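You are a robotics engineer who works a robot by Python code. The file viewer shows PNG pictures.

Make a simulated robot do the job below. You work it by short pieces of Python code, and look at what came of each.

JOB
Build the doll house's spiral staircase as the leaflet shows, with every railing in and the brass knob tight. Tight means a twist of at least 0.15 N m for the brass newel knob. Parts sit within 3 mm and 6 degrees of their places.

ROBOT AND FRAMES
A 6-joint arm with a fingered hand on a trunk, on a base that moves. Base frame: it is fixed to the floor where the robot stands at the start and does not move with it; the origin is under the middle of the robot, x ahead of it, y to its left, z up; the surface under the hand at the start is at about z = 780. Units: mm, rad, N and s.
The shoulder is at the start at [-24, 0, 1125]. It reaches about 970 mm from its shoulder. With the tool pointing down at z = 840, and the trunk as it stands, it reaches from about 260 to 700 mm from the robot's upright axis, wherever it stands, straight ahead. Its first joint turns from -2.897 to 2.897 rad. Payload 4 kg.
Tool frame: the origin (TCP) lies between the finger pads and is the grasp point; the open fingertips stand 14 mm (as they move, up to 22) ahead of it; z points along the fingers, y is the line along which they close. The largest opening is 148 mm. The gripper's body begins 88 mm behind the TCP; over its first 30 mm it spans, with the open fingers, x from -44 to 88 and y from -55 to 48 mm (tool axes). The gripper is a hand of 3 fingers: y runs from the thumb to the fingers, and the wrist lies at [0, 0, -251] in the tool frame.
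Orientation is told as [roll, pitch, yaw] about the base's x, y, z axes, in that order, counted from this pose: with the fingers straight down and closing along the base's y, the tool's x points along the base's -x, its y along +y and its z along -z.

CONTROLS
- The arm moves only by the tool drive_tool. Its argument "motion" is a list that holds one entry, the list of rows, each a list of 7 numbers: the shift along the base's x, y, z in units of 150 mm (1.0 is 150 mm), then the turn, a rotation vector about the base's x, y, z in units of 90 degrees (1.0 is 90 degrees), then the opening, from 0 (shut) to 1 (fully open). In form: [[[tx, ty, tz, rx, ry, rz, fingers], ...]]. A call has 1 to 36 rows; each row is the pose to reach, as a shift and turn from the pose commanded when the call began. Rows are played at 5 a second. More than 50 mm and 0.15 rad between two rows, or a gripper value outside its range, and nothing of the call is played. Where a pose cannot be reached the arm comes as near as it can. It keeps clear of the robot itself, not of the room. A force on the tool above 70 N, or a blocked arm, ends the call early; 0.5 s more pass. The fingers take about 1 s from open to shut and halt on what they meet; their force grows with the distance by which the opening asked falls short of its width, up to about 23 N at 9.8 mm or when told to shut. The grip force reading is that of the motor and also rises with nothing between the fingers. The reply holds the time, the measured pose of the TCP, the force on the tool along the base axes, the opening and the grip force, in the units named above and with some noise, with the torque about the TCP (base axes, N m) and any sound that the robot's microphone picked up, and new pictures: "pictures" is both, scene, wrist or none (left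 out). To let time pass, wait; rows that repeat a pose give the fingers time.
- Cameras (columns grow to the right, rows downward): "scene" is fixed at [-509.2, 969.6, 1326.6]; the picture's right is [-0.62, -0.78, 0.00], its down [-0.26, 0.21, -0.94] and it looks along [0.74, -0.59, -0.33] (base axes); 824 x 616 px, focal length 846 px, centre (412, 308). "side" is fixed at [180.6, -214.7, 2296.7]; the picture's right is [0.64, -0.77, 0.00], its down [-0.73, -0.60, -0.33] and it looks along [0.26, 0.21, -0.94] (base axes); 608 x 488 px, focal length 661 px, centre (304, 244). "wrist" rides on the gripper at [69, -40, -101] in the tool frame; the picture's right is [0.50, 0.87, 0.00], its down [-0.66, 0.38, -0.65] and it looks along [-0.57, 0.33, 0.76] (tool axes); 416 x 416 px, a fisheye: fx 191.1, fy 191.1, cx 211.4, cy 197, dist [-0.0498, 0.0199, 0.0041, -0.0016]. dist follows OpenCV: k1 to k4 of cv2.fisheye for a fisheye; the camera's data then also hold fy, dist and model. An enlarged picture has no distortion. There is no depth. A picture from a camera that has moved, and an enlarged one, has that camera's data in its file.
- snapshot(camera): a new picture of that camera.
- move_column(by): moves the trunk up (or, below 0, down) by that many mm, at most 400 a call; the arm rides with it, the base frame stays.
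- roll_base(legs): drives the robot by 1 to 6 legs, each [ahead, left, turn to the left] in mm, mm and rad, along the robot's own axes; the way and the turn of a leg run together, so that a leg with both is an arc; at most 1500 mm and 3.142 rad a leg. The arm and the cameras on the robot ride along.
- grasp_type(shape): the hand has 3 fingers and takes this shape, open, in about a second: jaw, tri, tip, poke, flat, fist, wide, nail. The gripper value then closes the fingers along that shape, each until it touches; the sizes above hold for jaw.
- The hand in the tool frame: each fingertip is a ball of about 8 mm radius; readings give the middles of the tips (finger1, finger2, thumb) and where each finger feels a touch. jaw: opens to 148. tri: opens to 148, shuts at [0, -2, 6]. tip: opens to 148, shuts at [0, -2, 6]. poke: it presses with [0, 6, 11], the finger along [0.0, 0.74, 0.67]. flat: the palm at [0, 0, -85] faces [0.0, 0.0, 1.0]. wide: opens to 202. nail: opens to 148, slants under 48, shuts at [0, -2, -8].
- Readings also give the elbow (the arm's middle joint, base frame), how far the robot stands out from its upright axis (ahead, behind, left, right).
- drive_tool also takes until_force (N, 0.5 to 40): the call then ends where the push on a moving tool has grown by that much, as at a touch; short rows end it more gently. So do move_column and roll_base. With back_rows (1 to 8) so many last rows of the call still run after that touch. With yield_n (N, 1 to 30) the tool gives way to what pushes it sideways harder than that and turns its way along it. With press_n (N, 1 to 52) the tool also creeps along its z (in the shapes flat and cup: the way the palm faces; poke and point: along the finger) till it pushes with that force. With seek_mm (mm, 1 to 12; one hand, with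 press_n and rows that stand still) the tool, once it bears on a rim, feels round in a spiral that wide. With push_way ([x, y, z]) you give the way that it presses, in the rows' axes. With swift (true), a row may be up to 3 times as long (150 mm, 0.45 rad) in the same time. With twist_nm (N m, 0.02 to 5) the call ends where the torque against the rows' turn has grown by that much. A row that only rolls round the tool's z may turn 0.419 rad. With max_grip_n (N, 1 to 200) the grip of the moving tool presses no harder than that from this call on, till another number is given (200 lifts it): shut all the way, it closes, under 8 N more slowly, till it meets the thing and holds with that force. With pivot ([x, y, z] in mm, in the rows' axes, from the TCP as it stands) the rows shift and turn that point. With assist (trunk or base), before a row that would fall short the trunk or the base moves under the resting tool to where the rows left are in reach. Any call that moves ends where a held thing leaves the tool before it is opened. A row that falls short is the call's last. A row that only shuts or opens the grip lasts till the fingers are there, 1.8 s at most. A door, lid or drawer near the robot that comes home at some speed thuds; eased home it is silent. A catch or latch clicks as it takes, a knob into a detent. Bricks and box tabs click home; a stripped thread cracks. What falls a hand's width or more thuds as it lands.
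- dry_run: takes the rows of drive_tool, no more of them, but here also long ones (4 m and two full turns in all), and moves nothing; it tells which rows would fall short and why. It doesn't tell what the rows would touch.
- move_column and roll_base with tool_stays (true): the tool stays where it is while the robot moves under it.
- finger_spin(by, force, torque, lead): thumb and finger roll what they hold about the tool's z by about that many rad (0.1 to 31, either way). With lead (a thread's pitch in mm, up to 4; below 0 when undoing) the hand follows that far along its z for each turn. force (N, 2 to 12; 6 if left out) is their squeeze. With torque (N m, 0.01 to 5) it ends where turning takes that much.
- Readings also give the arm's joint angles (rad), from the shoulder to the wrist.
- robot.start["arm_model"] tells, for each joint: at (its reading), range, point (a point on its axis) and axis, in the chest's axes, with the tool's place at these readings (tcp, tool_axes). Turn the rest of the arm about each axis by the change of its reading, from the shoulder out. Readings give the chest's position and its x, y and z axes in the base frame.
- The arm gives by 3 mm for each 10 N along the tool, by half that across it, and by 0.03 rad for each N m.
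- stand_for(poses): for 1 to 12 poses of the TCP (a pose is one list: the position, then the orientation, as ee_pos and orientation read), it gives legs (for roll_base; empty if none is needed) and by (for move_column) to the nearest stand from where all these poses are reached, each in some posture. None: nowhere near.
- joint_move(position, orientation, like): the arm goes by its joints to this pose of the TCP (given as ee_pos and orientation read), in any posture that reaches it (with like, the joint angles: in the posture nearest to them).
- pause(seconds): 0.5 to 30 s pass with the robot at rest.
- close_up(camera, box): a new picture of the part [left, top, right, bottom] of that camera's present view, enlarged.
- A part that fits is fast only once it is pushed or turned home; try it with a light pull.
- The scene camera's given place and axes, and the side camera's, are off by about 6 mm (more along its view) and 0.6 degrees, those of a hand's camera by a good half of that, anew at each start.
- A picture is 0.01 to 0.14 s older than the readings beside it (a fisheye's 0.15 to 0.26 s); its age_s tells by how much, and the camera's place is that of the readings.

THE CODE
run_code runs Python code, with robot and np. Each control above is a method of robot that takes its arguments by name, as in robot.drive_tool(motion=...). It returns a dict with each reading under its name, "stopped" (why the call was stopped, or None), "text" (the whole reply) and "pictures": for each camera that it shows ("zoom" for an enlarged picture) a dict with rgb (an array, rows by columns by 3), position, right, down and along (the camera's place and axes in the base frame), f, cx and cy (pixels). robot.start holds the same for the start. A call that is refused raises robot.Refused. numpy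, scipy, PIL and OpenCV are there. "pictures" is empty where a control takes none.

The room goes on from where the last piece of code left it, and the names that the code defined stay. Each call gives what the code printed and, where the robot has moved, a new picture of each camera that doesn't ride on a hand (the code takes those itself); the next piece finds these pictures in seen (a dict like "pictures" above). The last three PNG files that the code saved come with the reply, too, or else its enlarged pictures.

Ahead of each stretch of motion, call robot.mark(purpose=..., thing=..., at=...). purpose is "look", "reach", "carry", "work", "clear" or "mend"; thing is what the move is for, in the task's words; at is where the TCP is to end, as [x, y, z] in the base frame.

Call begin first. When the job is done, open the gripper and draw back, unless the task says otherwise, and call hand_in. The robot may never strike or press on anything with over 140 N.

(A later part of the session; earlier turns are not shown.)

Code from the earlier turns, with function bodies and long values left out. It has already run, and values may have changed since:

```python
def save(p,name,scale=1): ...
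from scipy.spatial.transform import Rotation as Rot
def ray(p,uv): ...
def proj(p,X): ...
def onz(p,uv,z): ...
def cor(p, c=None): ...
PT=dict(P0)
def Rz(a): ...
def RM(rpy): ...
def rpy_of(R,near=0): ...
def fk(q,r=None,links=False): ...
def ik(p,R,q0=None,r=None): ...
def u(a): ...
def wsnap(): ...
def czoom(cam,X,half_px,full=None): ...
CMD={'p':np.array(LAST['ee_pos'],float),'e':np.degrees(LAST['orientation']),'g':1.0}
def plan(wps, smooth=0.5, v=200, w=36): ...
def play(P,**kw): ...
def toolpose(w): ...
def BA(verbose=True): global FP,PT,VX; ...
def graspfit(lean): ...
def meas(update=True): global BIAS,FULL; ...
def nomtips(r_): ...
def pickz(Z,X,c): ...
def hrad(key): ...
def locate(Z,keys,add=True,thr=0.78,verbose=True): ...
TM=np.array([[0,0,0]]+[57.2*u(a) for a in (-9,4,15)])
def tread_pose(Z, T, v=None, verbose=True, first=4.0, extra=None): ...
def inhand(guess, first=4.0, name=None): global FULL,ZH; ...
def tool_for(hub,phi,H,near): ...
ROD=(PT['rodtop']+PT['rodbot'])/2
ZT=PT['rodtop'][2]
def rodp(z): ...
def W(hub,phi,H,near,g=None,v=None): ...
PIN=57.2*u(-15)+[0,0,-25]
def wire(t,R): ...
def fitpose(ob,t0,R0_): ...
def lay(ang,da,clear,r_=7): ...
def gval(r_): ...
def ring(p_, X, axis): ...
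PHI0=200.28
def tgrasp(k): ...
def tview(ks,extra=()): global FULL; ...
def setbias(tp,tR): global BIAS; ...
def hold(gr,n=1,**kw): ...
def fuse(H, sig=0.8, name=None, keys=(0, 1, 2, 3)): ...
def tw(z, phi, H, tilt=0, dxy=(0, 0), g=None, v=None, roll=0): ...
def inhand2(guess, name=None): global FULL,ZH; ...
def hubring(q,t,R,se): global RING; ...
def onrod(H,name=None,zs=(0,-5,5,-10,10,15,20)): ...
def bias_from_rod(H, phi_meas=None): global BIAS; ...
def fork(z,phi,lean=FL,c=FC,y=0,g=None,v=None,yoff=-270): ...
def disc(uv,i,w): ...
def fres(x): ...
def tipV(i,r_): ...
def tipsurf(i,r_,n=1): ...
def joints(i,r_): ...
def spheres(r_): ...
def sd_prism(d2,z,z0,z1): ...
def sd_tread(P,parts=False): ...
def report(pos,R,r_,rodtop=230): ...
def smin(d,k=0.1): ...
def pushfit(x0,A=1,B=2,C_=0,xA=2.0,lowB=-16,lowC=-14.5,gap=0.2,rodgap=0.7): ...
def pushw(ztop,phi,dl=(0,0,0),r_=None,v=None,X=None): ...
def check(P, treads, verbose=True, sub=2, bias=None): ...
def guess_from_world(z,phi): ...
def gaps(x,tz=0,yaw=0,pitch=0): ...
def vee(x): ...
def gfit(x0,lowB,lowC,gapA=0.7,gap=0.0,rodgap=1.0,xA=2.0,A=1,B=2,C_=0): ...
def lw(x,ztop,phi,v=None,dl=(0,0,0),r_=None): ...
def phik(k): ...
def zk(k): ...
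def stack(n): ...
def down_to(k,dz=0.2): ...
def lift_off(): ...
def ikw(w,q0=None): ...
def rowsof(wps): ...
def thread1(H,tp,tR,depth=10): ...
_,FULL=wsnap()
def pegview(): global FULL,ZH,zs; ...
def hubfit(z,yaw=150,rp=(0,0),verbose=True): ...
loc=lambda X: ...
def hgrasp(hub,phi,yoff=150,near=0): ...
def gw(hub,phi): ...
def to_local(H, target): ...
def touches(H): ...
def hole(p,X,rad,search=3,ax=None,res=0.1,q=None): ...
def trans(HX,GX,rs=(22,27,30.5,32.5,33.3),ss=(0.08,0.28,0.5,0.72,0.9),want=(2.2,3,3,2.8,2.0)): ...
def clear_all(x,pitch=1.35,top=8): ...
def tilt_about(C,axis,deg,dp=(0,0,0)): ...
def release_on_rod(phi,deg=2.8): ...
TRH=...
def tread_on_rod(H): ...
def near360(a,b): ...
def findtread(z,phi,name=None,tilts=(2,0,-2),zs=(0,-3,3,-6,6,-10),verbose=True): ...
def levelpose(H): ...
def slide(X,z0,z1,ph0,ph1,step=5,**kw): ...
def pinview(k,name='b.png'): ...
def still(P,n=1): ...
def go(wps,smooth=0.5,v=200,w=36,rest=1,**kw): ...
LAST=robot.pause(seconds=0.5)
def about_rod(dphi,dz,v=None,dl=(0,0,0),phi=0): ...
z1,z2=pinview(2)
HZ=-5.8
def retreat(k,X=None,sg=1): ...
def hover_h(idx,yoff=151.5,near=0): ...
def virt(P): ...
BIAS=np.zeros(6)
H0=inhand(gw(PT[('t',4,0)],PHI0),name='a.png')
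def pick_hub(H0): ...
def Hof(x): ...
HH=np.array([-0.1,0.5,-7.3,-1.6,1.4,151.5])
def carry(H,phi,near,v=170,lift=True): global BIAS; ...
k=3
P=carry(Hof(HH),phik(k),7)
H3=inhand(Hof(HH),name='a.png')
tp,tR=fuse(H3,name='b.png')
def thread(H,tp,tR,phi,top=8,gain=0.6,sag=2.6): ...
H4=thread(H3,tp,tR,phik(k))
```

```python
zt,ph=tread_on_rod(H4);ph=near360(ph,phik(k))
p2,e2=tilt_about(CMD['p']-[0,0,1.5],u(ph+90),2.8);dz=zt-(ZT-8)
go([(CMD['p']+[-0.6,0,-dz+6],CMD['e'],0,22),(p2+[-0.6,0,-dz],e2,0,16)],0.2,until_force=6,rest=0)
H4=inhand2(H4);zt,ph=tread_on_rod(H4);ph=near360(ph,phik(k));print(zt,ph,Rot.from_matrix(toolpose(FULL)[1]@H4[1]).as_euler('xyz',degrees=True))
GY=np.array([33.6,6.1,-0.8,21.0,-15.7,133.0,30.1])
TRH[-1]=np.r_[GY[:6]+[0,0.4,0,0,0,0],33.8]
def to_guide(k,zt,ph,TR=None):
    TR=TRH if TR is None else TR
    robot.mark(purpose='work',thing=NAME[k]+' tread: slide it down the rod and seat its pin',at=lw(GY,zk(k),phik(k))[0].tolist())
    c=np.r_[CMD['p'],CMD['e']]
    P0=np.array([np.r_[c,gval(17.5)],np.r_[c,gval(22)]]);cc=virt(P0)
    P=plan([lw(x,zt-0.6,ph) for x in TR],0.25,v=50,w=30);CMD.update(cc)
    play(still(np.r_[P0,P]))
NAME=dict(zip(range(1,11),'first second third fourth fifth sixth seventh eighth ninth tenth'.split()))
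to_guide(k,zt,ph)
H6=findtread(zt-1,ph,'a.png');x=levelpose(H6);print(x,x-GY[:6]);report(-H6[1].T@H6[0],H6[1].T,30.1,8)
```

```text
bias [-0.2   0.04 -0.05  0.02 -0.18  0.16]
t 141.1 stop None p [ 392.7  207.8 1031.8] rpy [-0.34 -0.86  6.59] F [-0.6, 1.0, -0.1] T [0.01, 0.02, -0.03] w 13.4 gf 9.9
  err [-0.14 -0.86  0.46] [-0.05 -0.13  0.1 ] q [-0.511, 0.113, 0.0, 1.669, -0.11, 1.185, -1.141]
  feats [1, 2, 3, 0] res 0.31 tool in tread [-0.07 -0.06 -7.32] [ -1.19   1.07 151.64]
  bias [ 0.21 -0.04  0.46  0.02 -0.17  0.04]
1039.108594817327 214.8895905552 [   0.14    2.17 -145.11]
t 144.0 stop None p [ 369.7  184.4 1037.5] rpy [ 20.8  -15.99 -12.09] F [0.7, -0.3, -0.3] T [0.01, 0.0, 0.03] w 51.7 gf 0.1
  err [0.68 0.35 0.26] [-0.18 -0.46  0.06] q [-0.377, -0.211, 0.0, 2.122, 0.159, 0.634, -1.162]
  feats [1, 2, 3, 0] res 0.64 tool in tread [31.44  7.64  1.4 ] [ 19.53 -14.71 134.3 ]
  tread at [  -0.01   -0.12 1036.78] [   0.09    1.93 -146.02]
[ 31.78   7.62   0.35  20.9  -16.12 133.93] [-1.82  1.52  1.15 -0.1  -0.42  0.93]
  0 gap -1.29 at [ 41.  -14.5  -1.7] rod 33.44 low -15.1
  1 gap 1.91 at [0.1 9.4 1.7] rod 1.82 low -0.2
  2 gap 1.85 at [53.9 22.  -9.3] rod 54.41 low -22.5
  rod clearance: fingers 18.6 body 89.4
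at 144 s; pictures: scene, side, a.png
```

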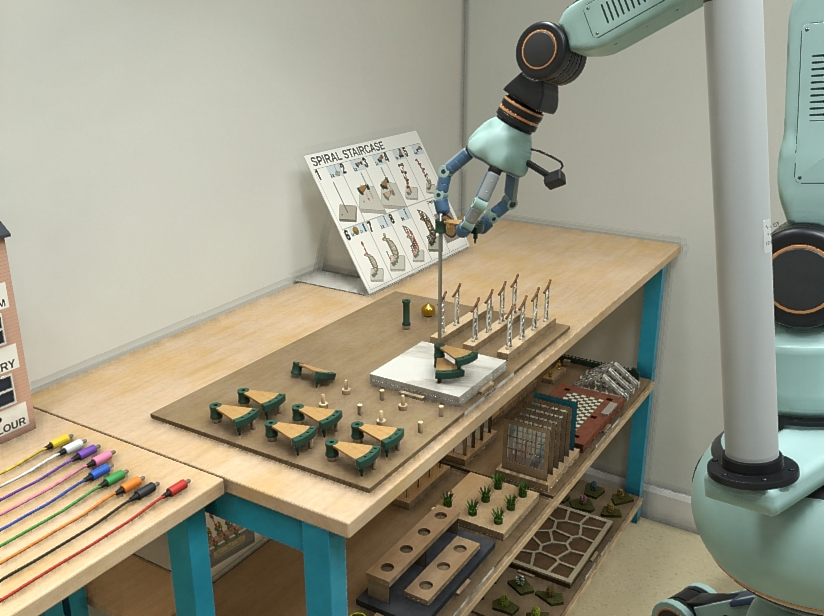

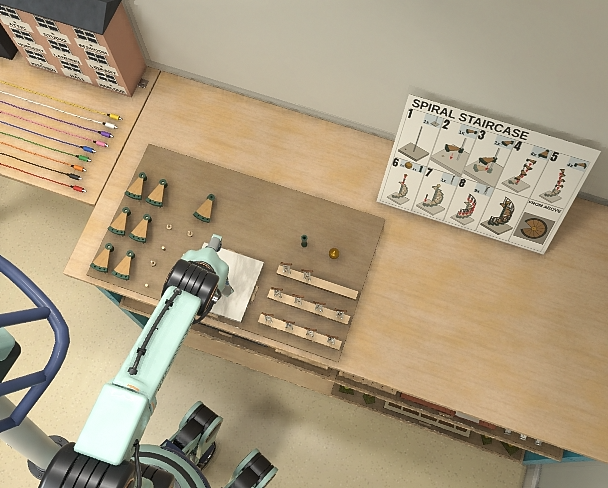

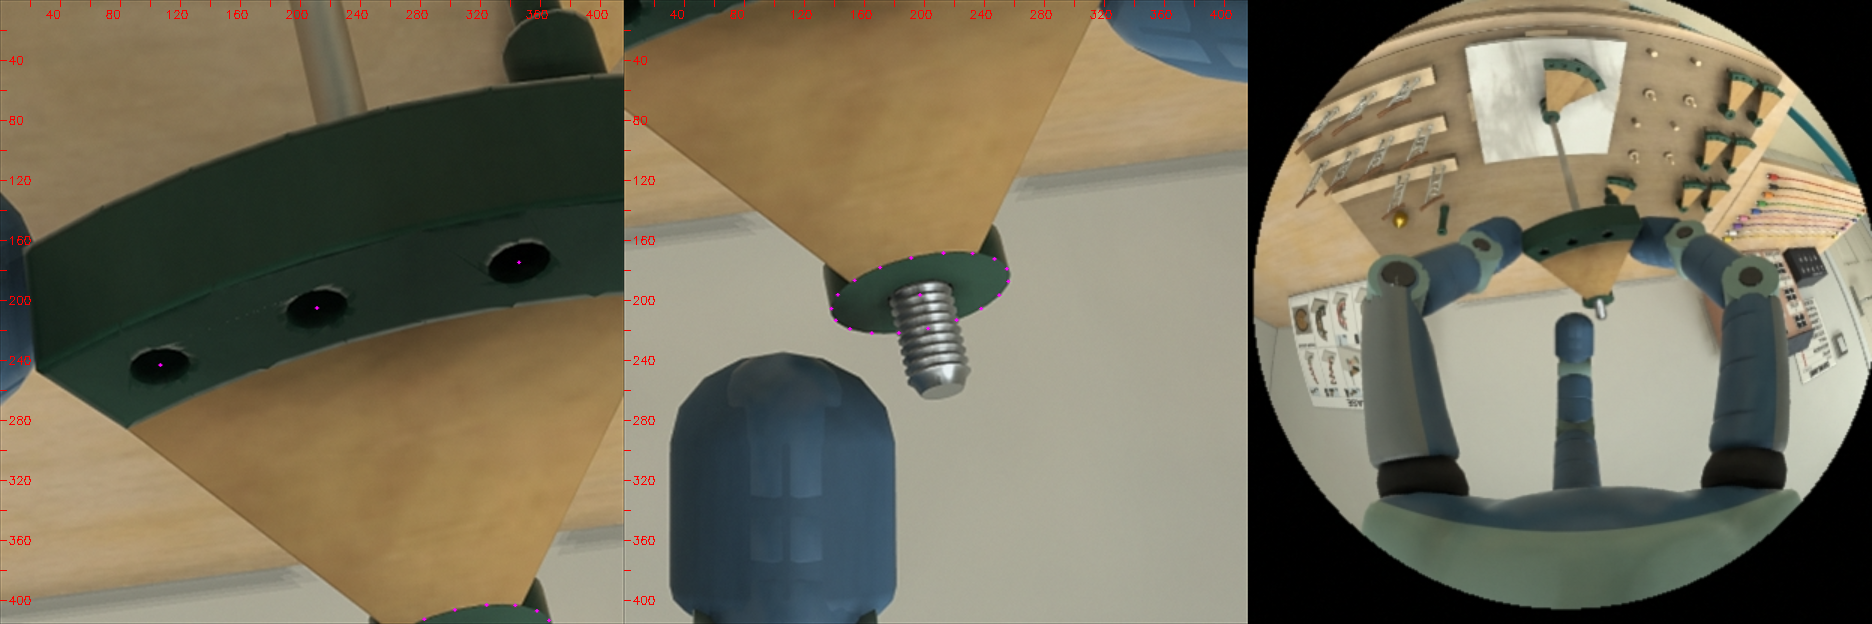

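```python
def guide_down(k,H,X=None,dphi=0.5):
    X=GY if X is None else X
    zt,ph=tread_on_rod(H);ph=near360(ph,phik(k));z1=zk(k)+10.5
    w0=lw(X,zt,ph,r_=33.8);w1=lw(X,zt,ph)
    P0=np.array([np.r_[w0[0],w0[1],w0[2]],np.r_[w1[0],w1[1],w1[2]]])
    n=int(np.ceil((zt-z1-8)/7));zz=np.r_[zt-2,np.linspace(zt-6,z1+2.5,n),z1,z1]
    ws=[lw(X,z,ph+(phik(k)+dphi-ph)*min(1,(zt-z)/40)) for z in zz]
    r=play(np.r_[P0,np.array([np.r_[w[0],w[1],w[2]] for w in ws])],until_force=5,max_grip_n=3);print(r.get('touch'))
    return look_guide(k,X)
def look_guide(k,X):
    global z1,z2
    tp,tR=toolpose(wsnap()[1])
    H=findtread(tp[2]+1,near360(CMD['e'][2]-X[5],phik(k)),'a.png',tilts=(0,2,-2),zs=(0,3,-3,6,-6,-9))
    if H is not None:
        x=levelpose(H);x[5]=near360(x[5],X[5]);print(x,x-X[:6]);report(-H[1].T@H[0],H[1].T,X[6]+.2)
    z1,z2=pinview(k)
    return H
H8=guide_down(k,H6)
```

```text
bias [ 1.97  0.43  0.07 -0.08 -0.59  0.07]
t 151.9 stop None p [368.7 183.2 871.8] rpy [ 21.08 -15.58 -11.17] F [-0.1, 0.1, -0.2] T [0.01, 0.0, 0.01] w 43.8 gf 0.6
  err [ 1.27 -0.33  0.3 ] [ 0.   -0.47  0.09] q [-0.332, 0.093, 0.0, 2.342, 0.855, 0.176, -1.932]
None
  feats [1, 2, 3, 0] res 0.73 tool in tread [34.59  6.1  -2.1 ] [ 20.79 -16.34 133.93]
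  tread at [  0.34  -0.39 874.05] [  -0.75   -0.39 -144.94]
[ 34.54   6.19  -1.95  21.04 -15.53 133.86] [ 0.94  0.09 -1.15  0.04  0.17  0.86]
  0 gap 0.05 at [ 49.2 -18.7  -8.9] rod 40.48 low -19.0
  1 gap -0.44 at [ 2.2  7.7 -0.4] rod 0.73 low -2.4
  2 gap 0.95 at [58.2 22.2 -9.5] rod 61.1 low -26.6
  rod clearance: fingers 6.2 body 30.0
at 152 s; pictures: scene, side, a.png, b.png
```

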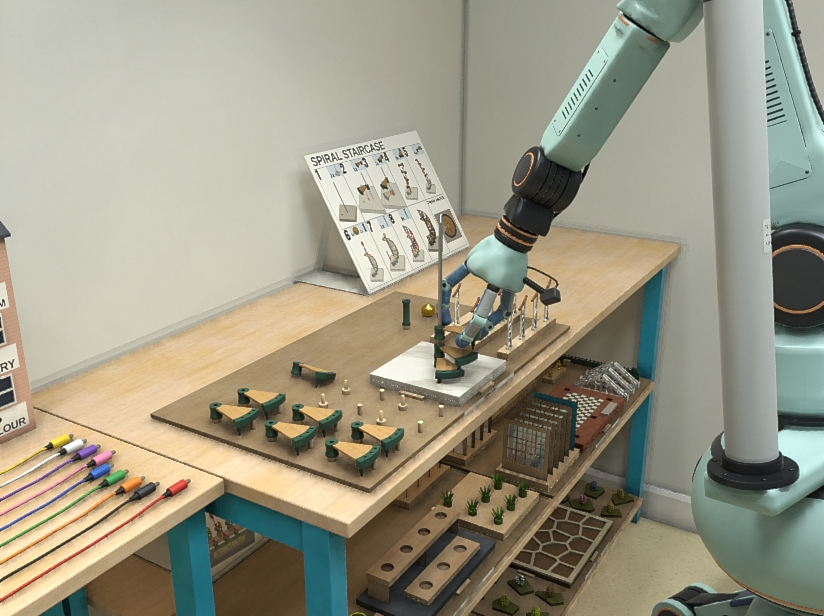

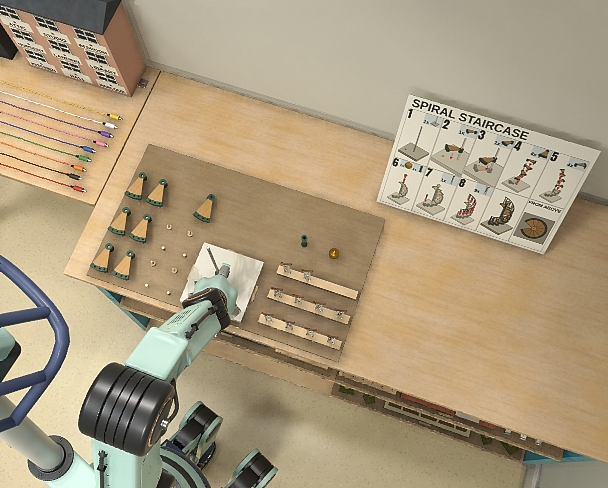

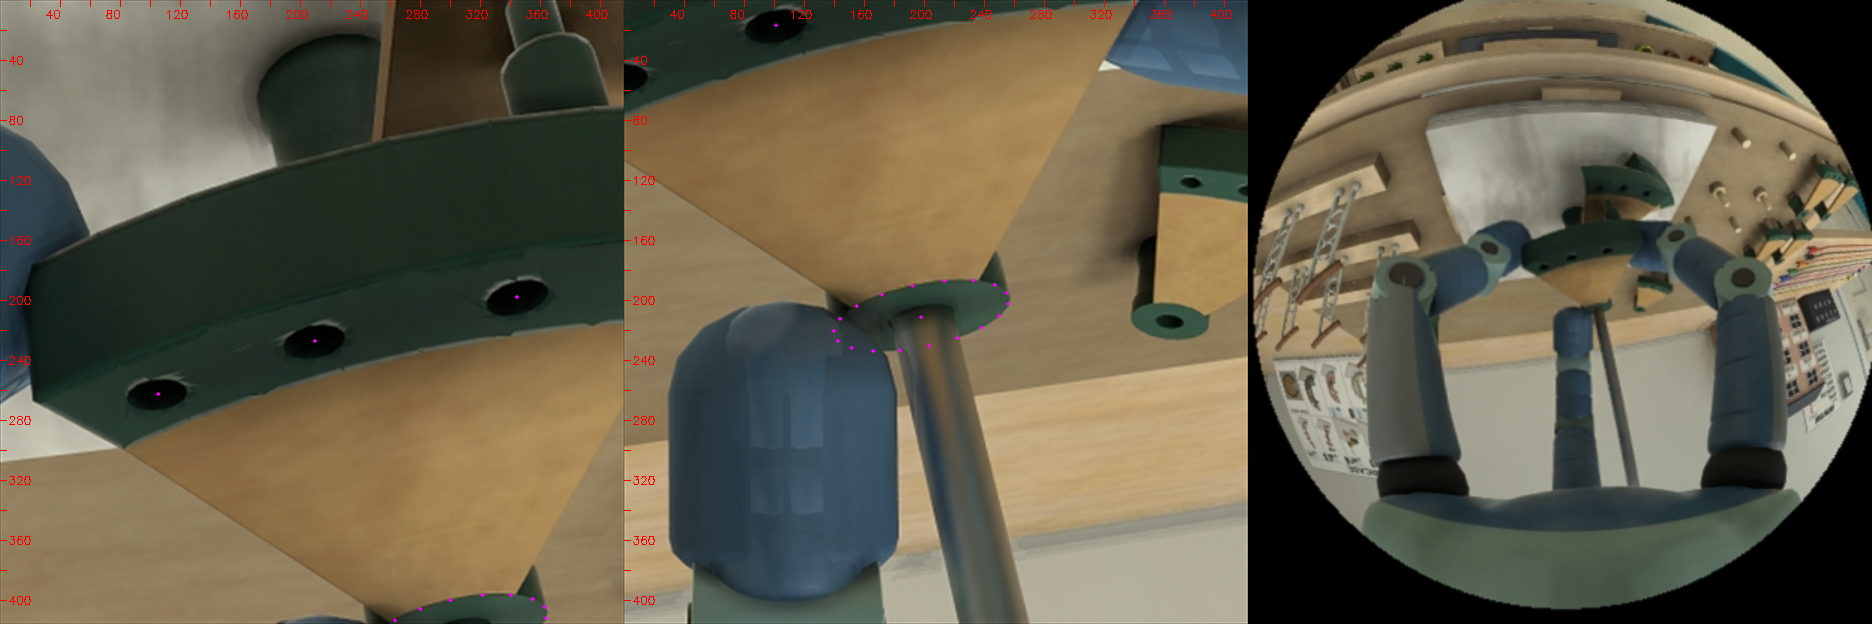

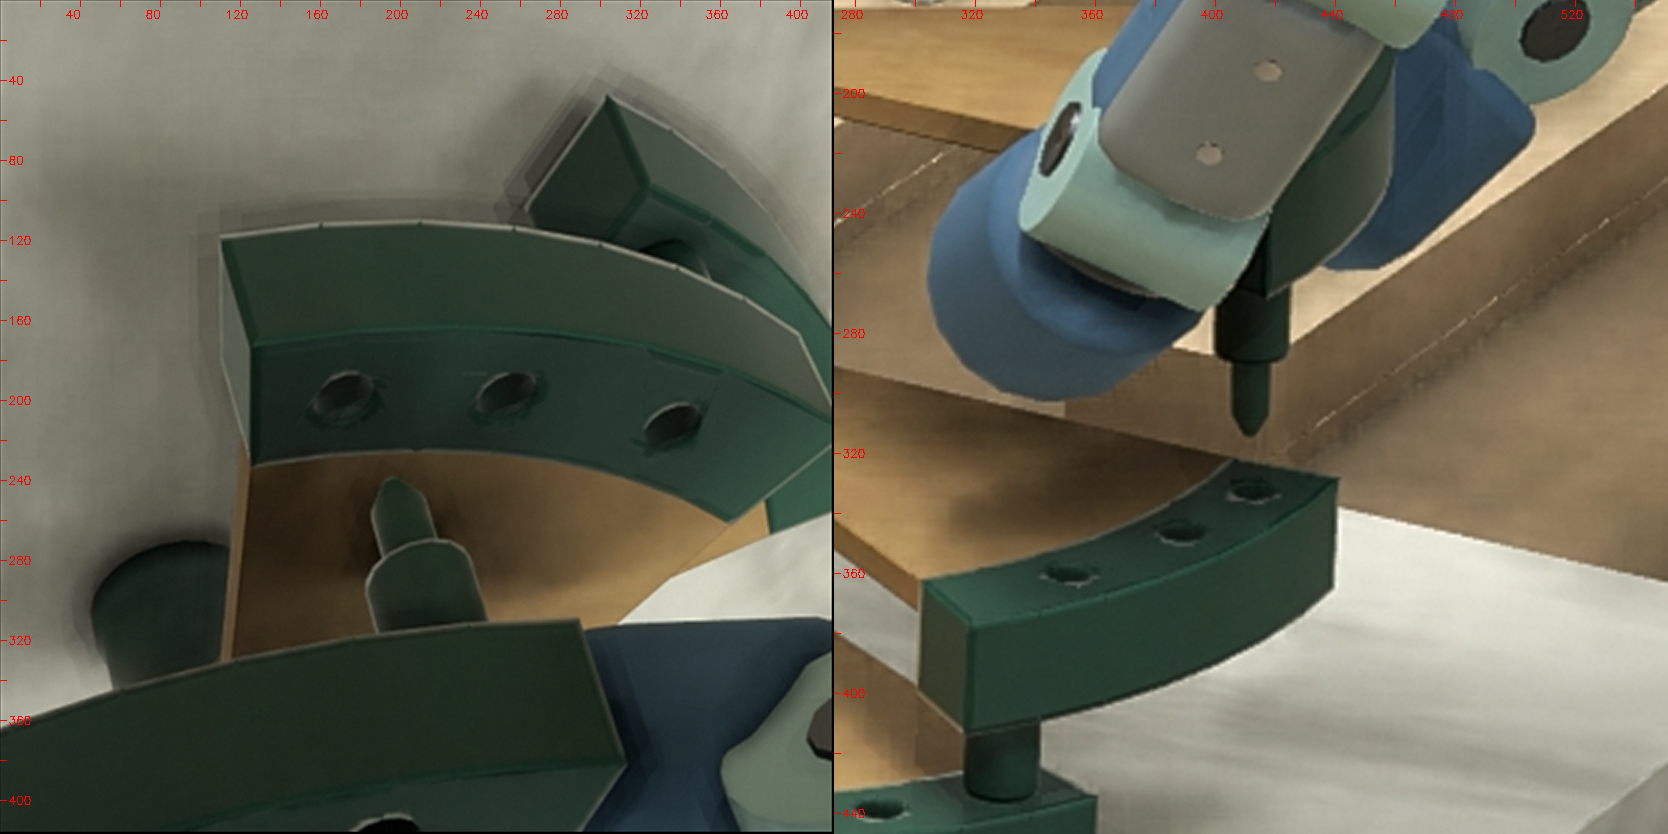

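```python
def oncyl(q,uv,R_=57.2):
    o,d=ray(q,np.array(uv,float));a=d[:2]@d[:2];b=2*(o-ROD)[:2]@d[:2];c=(o-ROD)[:2]@(o-ROD)[:2]-R_**2
    ts=np.roots([a,b,c]).real;return [o+t*d for t in sorted(ts)]
def pinoff(k,H,uvp=None,uvh=None):
    q=cor(z1);tp,tR=toolpose(z1);Xm=tp+tR@(H[0]+H[1]@PIN);Xn=rodp(zk(k-1))+Rz(phik(k-1))@TM[3]
    if uvh is None:
        h=hole(z1,Xn,1.95,2.8,q=q);uvh=h[0];print('  hole px',uvh.round(1),round(float(h[2]),2))
    if uvp is None: uvp=proj(q,Xm)
    near=lambda L,X:min(L,key=lambda Y:np.linalg.norm(Y-X))
    Xh=onz(q,np.array(uvh,float),Xn[2]);Rh=np.hypot(*(Xh-ROD)[:2])
    Xp=near(oncyl(q,uvp,Rh),Xm)
    d=(Xp-Xh)@Rz(phik(k)-15);d2=(Xm-Xh)@Rz(phik(k)-15)
    print('  pin px',proj(q,Xm).round(1),'pin-hole (radial,tangential,up)',d,'by model',d2);return d
d=pinoff(k,H8);d=pinoff(k,H8,(195,240.5),(171.5,197))
```

```text
hole px [172.5 196.9] 0.82
  pin px [195.3 243.4] pin-hole (radial,tangential,up) [ 0.02 -1.03  7.84] by model [-2.15 -1.97  5.75]
  pin px [195.3 243.4] pin-hole (radial,tangential,up) [ 0.03 -1.23  7.37] by model [-2.15 -2.09  5.75]
at 152 s; pictures: none, as the robot has not moved
```

```python
def seat(k,dphi,depth=13.5):
    r=go([about_rod(dphi,-2.0,6),about_rod(dphi,-depth,9)],0.2,w=5,until_force=2.5,rest=0);print(r.get('touch'))
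    global z1,z2
    H=findtread(zk(k),phik(k),None,tilts=(0,2,-2));print('want',zk(k),near360(phik(k),0));z1,z2=pinview(k);return H
H9=seat(k,0.8)
```

```text
t 154.6 stop stopped in row 10: the held thing left the tool; the commanded pose is now the measured one p [369.2 182.1 859.5] rpy [ 21.2  -15.64 -10.83] F [-0.3, 0.1, 1.4] T [0.06, 0.04, -0.04] w 44.4 gf 0.0
t: 154.6
ee_pos: [369.2, 182.1, 859.5]
orientation: [0.37, -0.273, -0.189]
force: [-0.3, 0.1, 1.4]
torque: [0.06, 0.04, -0.04]
grip_width: 44.4
gripper_force: 0.0
shape: jaw
fingertips: [[24.8, 14.2, 5.3], [-25.6, 15.4, 5.9], [0.0, -31.0, 6.1]]
touch: [[26.4, 11.7, 15.5], -, -]
joint angles: [-0.326, 0.127, 0.0, 2.347, 1.059, 0.161, -2.15]
elbow: [110.4, 25.8, 1369.8]
joints allow a turn about the
[[26.4, 11.7, 15.5], None, None]
  feats [1, 2, 3, 0] res 0.42 tool in tread [33.95  6.37 -3.71] [ 20.39 -14.67 133.68]
  tread at [ -0.95  -0.05 863.42] [   0.11    1.21 -144.26]
want 861.8664829286944 -144.7
at 155 s; pictures: scene, side, b.png
```

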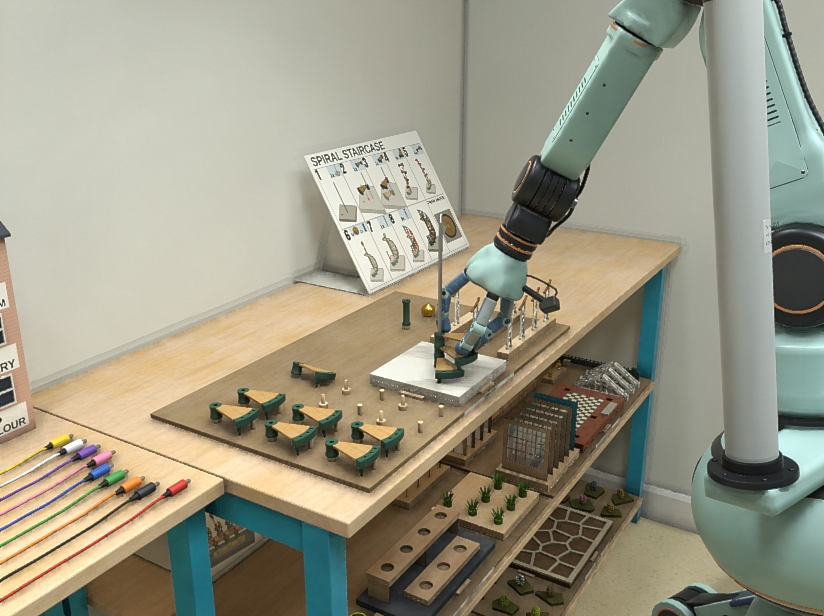

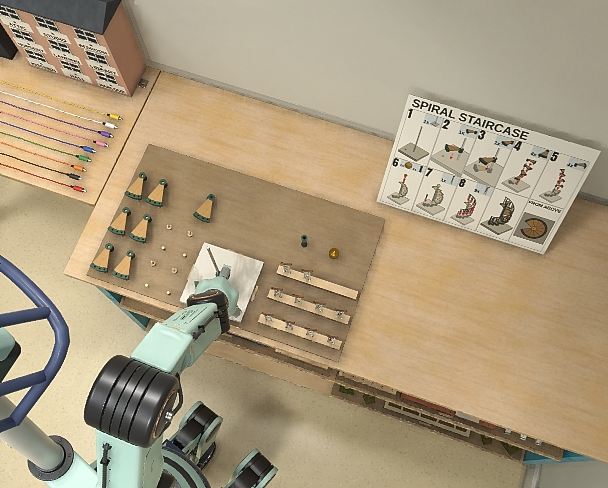

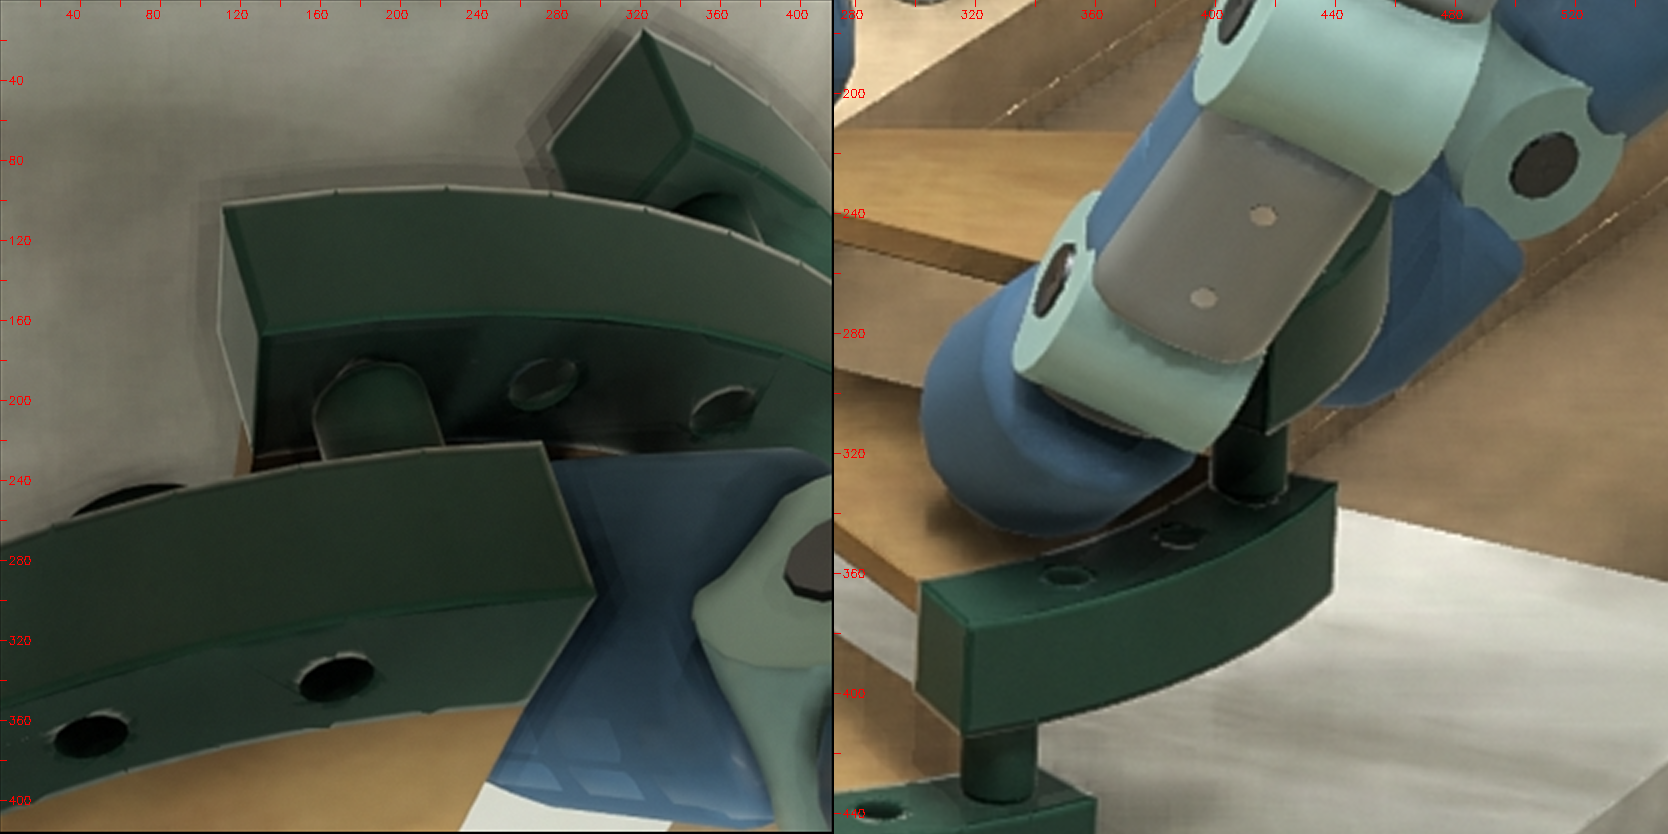

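```python
def away_and_reach(k,H9,vias,idx,yoff=151.5,near=0,X=None,sg=1,run=True,w=42):
    global BIAS
    if H9 is not None: tread_on_rod(H9)
    wr=retreat(k,X,sg);ph,eh=hover_h(idx,yoff,near)
    P1=plan(wr,0.3);c1=check(P1,stack(k),False)
    c=virt(P1);b=BIAS.copy();BIAS=np.zeros(6)
    d=(vias[-1][0]-ph)*[1,1,0];d/=np.linalg.norm(d)
    wps=vias+[(ph+d*6+[0,0,46],eh,gval(20.5)),(ph+[0,0,26],eh,gval(20.5),90)]
    P2=plan(wps,0.5,w=w);c2=check(P2,stack(k),False);CMD.update(c);BIAS=b
    print('retreat',c1[:,:2].round(1).T.tolist());print('way',len(P2),c2[:,:2].min(0).round(1))
    if not run or c2[:,:2].min()<8: return None
    robot.mark(purpose='clear',thing=NAME[k]+' tread',at=wr[-1][0].tolist())
    play(P1);BIAS=np.zeros(6)
    robot.mark(purpose='reach',thing=NAME[k+1]+' tread',at=ph.tolist())
    play(still(P2))
    save(czoom('scene',rodp(zk(k)-20),69),'b.png')
    return inhand(gw(PT[('t',idx,0)],PHI0),name='a.png')
vias=[(np.array([318,190,910.]),np.array([14,-10,-14.]),gval(28)),(np.array([315,270,905.]),np.array([6,-4,-12.]),gval(24)),(np.array([380,370,885.]),np.array([0,0,-10.]),gval(21))]
H0=away_and_reach(3,H9,vias,1)
```

```text
bias [-0.05  1.41 -0.25  0.02  0.06  0.03]
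retreat [[1.3, 2.0, 3.1, 5.9, 12.2], [-0.6, 1.1, 1.8, 6.8, 16.4]]
way 14 [11. 22.]
t 156.1 stop None p [351.6 167.9 896.1] rpy [ 21.37 -15.64 -11.8 ] F [0.2, 0.4, -0.7] T [0.01, 0.01, 0.01] w 53.8 gf 0.1
  err [-1.99  1.12 -1.21] [ 0.39  0.12 -0.07] q [-0.305, -0.01, 0.0, 2.388, 0.7, 0.227, -1.784]
t 159.2 stop None p [487.8 488.4 836.6] rpy [-0.06  0.17 -8.42] F [-0.1, -0.9, 0.5] T [-0.01, -0.02, 0.02] w 25.0 gf 0.0
  err [-0.89 -0.07  1.45] [-0.06  0.17 -0.2 ] q [-0.768, 1.169, 0.0, 0.374, -0.131, 1.466, -0.651]
  tread holes [(0, 0.97), (1, 0.96), (2, 0.97), (3, 0.96)] res 0.18
  tool in tread [ 0.17 -1.31 21.24] [ -0.32   0.47 151.4 ]
at 159 s; pictures: scene, side, b.png, a.png
```

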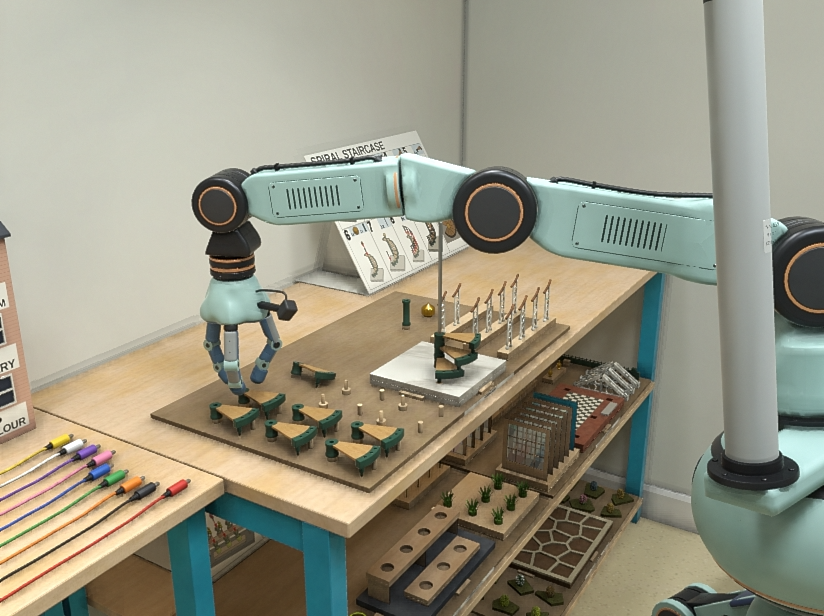

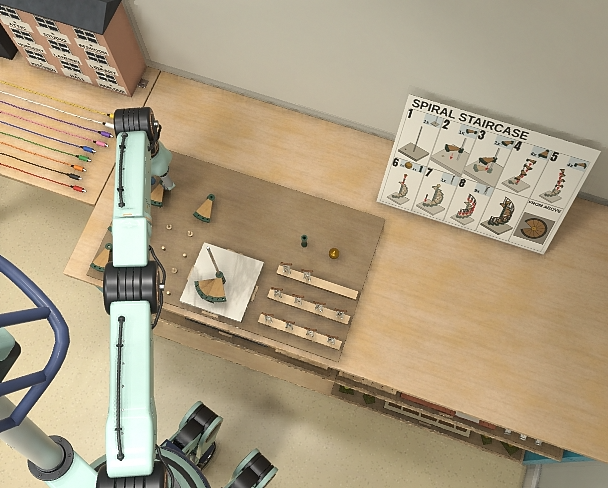

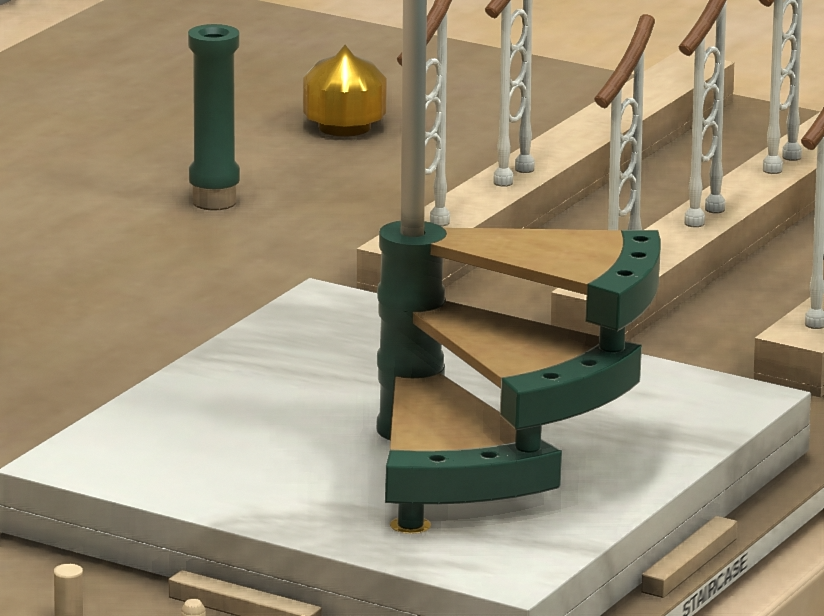

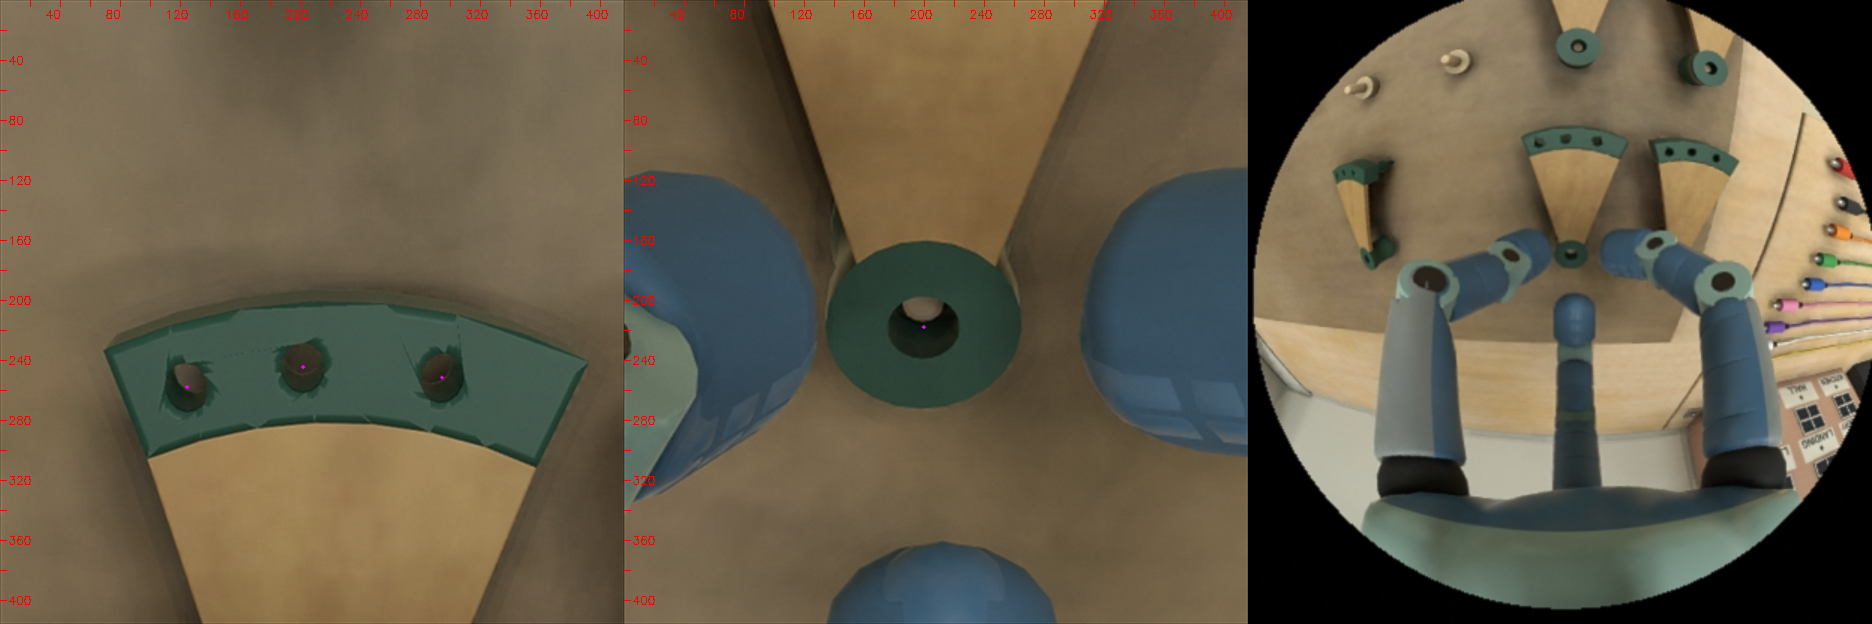

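```python
def armcheck(P,top=None,R_=3):
    top=ZT if top is None else top
    q=np.array(LAST['joint angles']);out=[];Q=[]
    for s in P:
        q,res=ik(s[:3],RM(s[3:6]),q);L=fk(q,links=True);pts=np.concatenate([np.linspace(a,b,12) for a,b in ((L[1],L[3]),(L[3],L[5]))])
        out.append((np.hypot(np.maximum(np.hypot(*(pts-ROD)[:,:2].T)-R_,0),np.maximum(pts[:,2]-top,0)).min()-62,res));Q.append(q)
    out=np.array(out);Q=np.array(Q);print('  arm-rod',out[:,0].min().round(0),'ik res',out[:,1].max().round(1),'q min',Q.min(0).round(2),'max',Q.max(0).round(2));return out,Q
H1=pick_hub(H0)
k=4
P=carry(Hof(HH),phik(k),37);_=armcheck(P)
```

```text
t 160.4 stop None p [489.3 488.2 806.6] rpy [-0.06  0.11 -8.42] F [-0.6, -0.3, 0.4] T [0.01, 0.02, -0.02] w 25.0 gf 0.0
  err [-0.    0.6  -1.51] [-0.06  0.11 -0.2 ] q [-0.761, 1.189, 0.0, 0.417, -0.131, 1.403, -0.651]
  tread holes [(0, 0.97), (1, 0.96), (2, 0.96), (3, 0.96)] res 0.23
  tool in tread [-1.13 -0.68 -6.67] [ -0.62   0.25 151.34]
t 161.5 stop None p [489.2 488.  807. ] rpy [-0.06  0.11 -8.42] F [-0.2, -1.2, -0.3] T [-0.03, -0.02, 0.03] w 11.5 gf 7.3
  err [-0.1   0.4  -1.11] [-0.06  0.11 -0.2 ] q [-0.761, 1.187, 0.0, 0.419, -0.131, 1.403, -0.651]
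  tread holes [(0, 0.97), (1, 0.96), (2, 0.96), (3, 0.96)] res 0.3
  tool in tread [-1.77  0.24 -8.2 ] [ -0.44   0.16 150.87]
  tip radii [16.4 13.4 14.7] touch in tread [[3.9, -7.2, -14.5], [-8.8, -1.1, -14.0], [2.7, 9.1, -13.9]]
21 hand-rod [95. 69. 44. 25. 16. 10.  5.  3.] tread-rod [57, 32, 27, 30, 22, 16, 12, 10]
  arm-rod 75.0 ik res 0.0 q min [-0.77  0.12  0.    0.4  -0.14  1.31 -1.66] max [-0.53  1.18  0.    1.57 -0.13  1.47 -0.65]
at 162 s; pictures: scene, side, a.png
```

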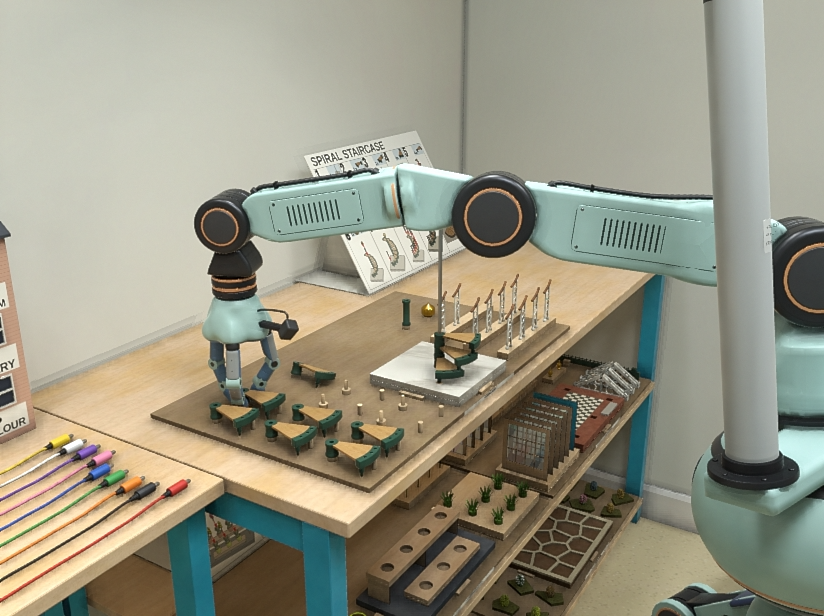

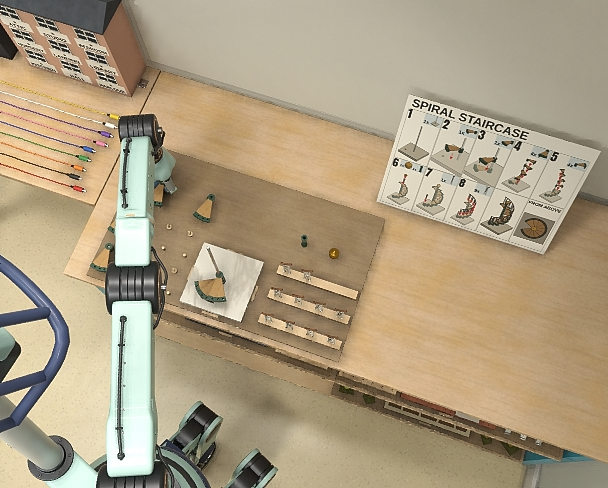

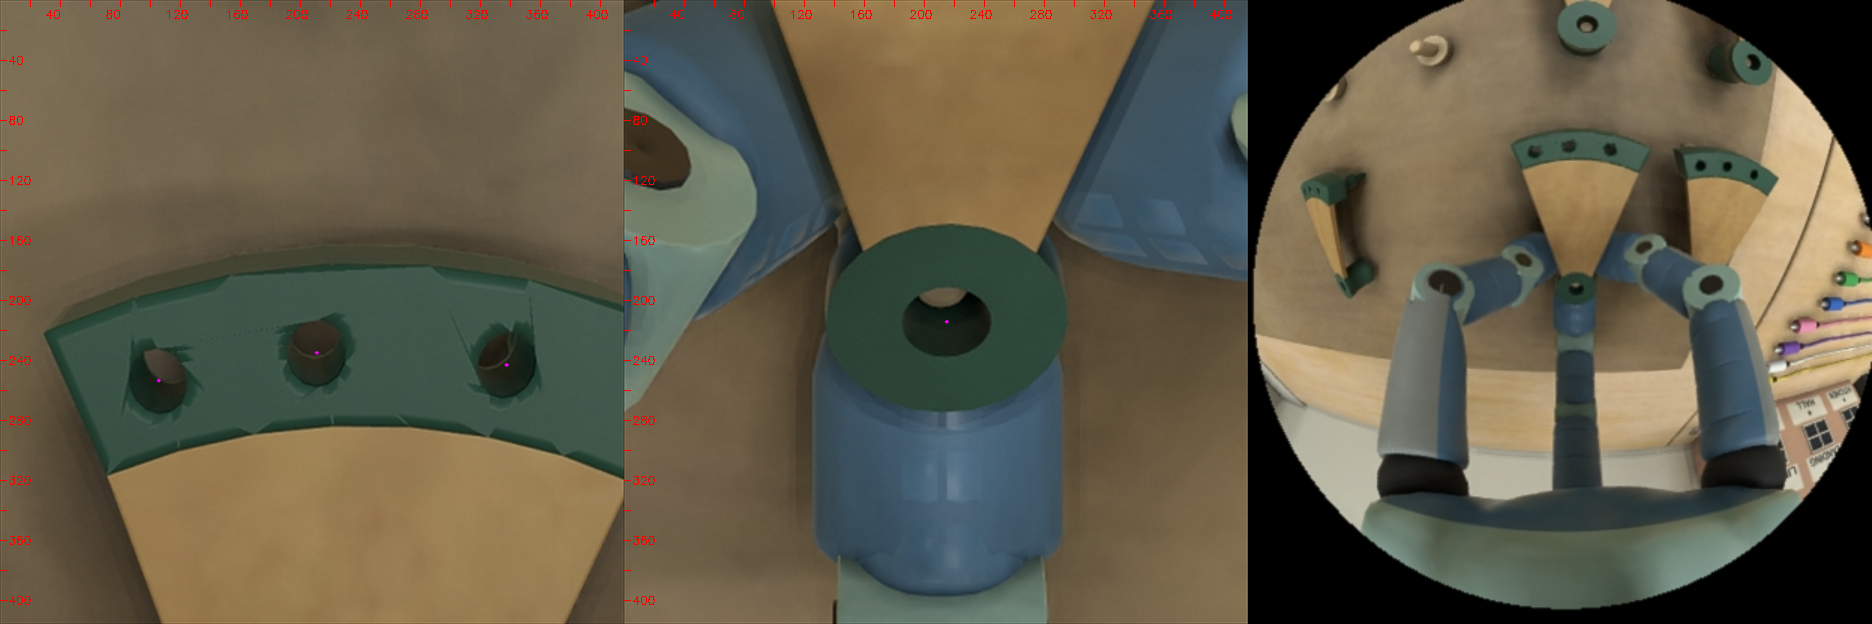

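```python
def expectH(H,tilt=(-1.7,1.1)):
    x=np.r_[-H[1].T@H[0],rpy_of(H[1].T,150)];x[2]-=0.7;x[3:5]=tilt;x[:2]*=0.7;return Hof(x)
def carry_up(k,H1,near,phi=None,tilt=(-1.7,1.1)):
    phi=phik(k) if phi is None else phi
    He=expectH(H1,tilt);P=carry(He,phi,near);o,Q=armcheck(P)
    if o[:,0].min()<20 or o[:,1].max()>1: return None
    robot.mark(purpose='carry',thing=NAME[k]+' tread',at=(rodp(ZT-14)).tolist())
    play(still(P))
    H3=inhand(He,name='a.png');touches(H3);tp,tR=fuse(H3,name='b.png');setbias(tp,tR);return H3,tp,tR
H3,tp,tR=carry_up(4,H1,37)
```

```text
21 hand-rod [94. 69. 44. 25. 15.  8.  3.  2.] tread-rod [56, 32, 27, 30, 22, 16, 12, 10]
  arm-rod 75.0 ik res 0.0 q min [-0.77  0.12  0.    0.4  -0.14  1.3  -1.64] max [-0.53  1.18  0.    1.57 -0.13  1.47 -0.65]
t 166.1 stop None p [ 392.1  210.2 1060.2] rpy [-1.6   1.38 36.15] F [0.0, -0.4, 0.5] T [0.0, 0.01, 0.02] w 11.2 gf 7.3
  err [-1.65  0.58 -1.5 ] [ 0.1   0.28 -0.01] q [-0.534, 0.12, 0.0, 1.574, -0.129, 1.307, -1.639]
  tread holes [(0, 0.99), (1, 0.97), (2, 0.96), (3, 0.96)] res 0.18
  tool in tread [-1.62  0.52 -8.91] [ -1.35   4.08 147.66]
  tip radii [15.3 13.3 14.7] touch in tread [[4.4, -7.7, -14.9], [-8.5, 0.1, -15.4], [4.9, 7.4, -14.8]]
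  fuse [('scene', 0, 0.92), ('side', 3, 0.92)] x [ 0.22  0.58 -0.02 -0.02  0.    0.02] res 0.2
  hub-rod [-2.11  0.55] z 1069.62 foot-rod [-1.41  0.98] tread rpy [   1.58    2.07 -111.4 ]
at 166 s; pictures: scene, side, a.png, b.png
```

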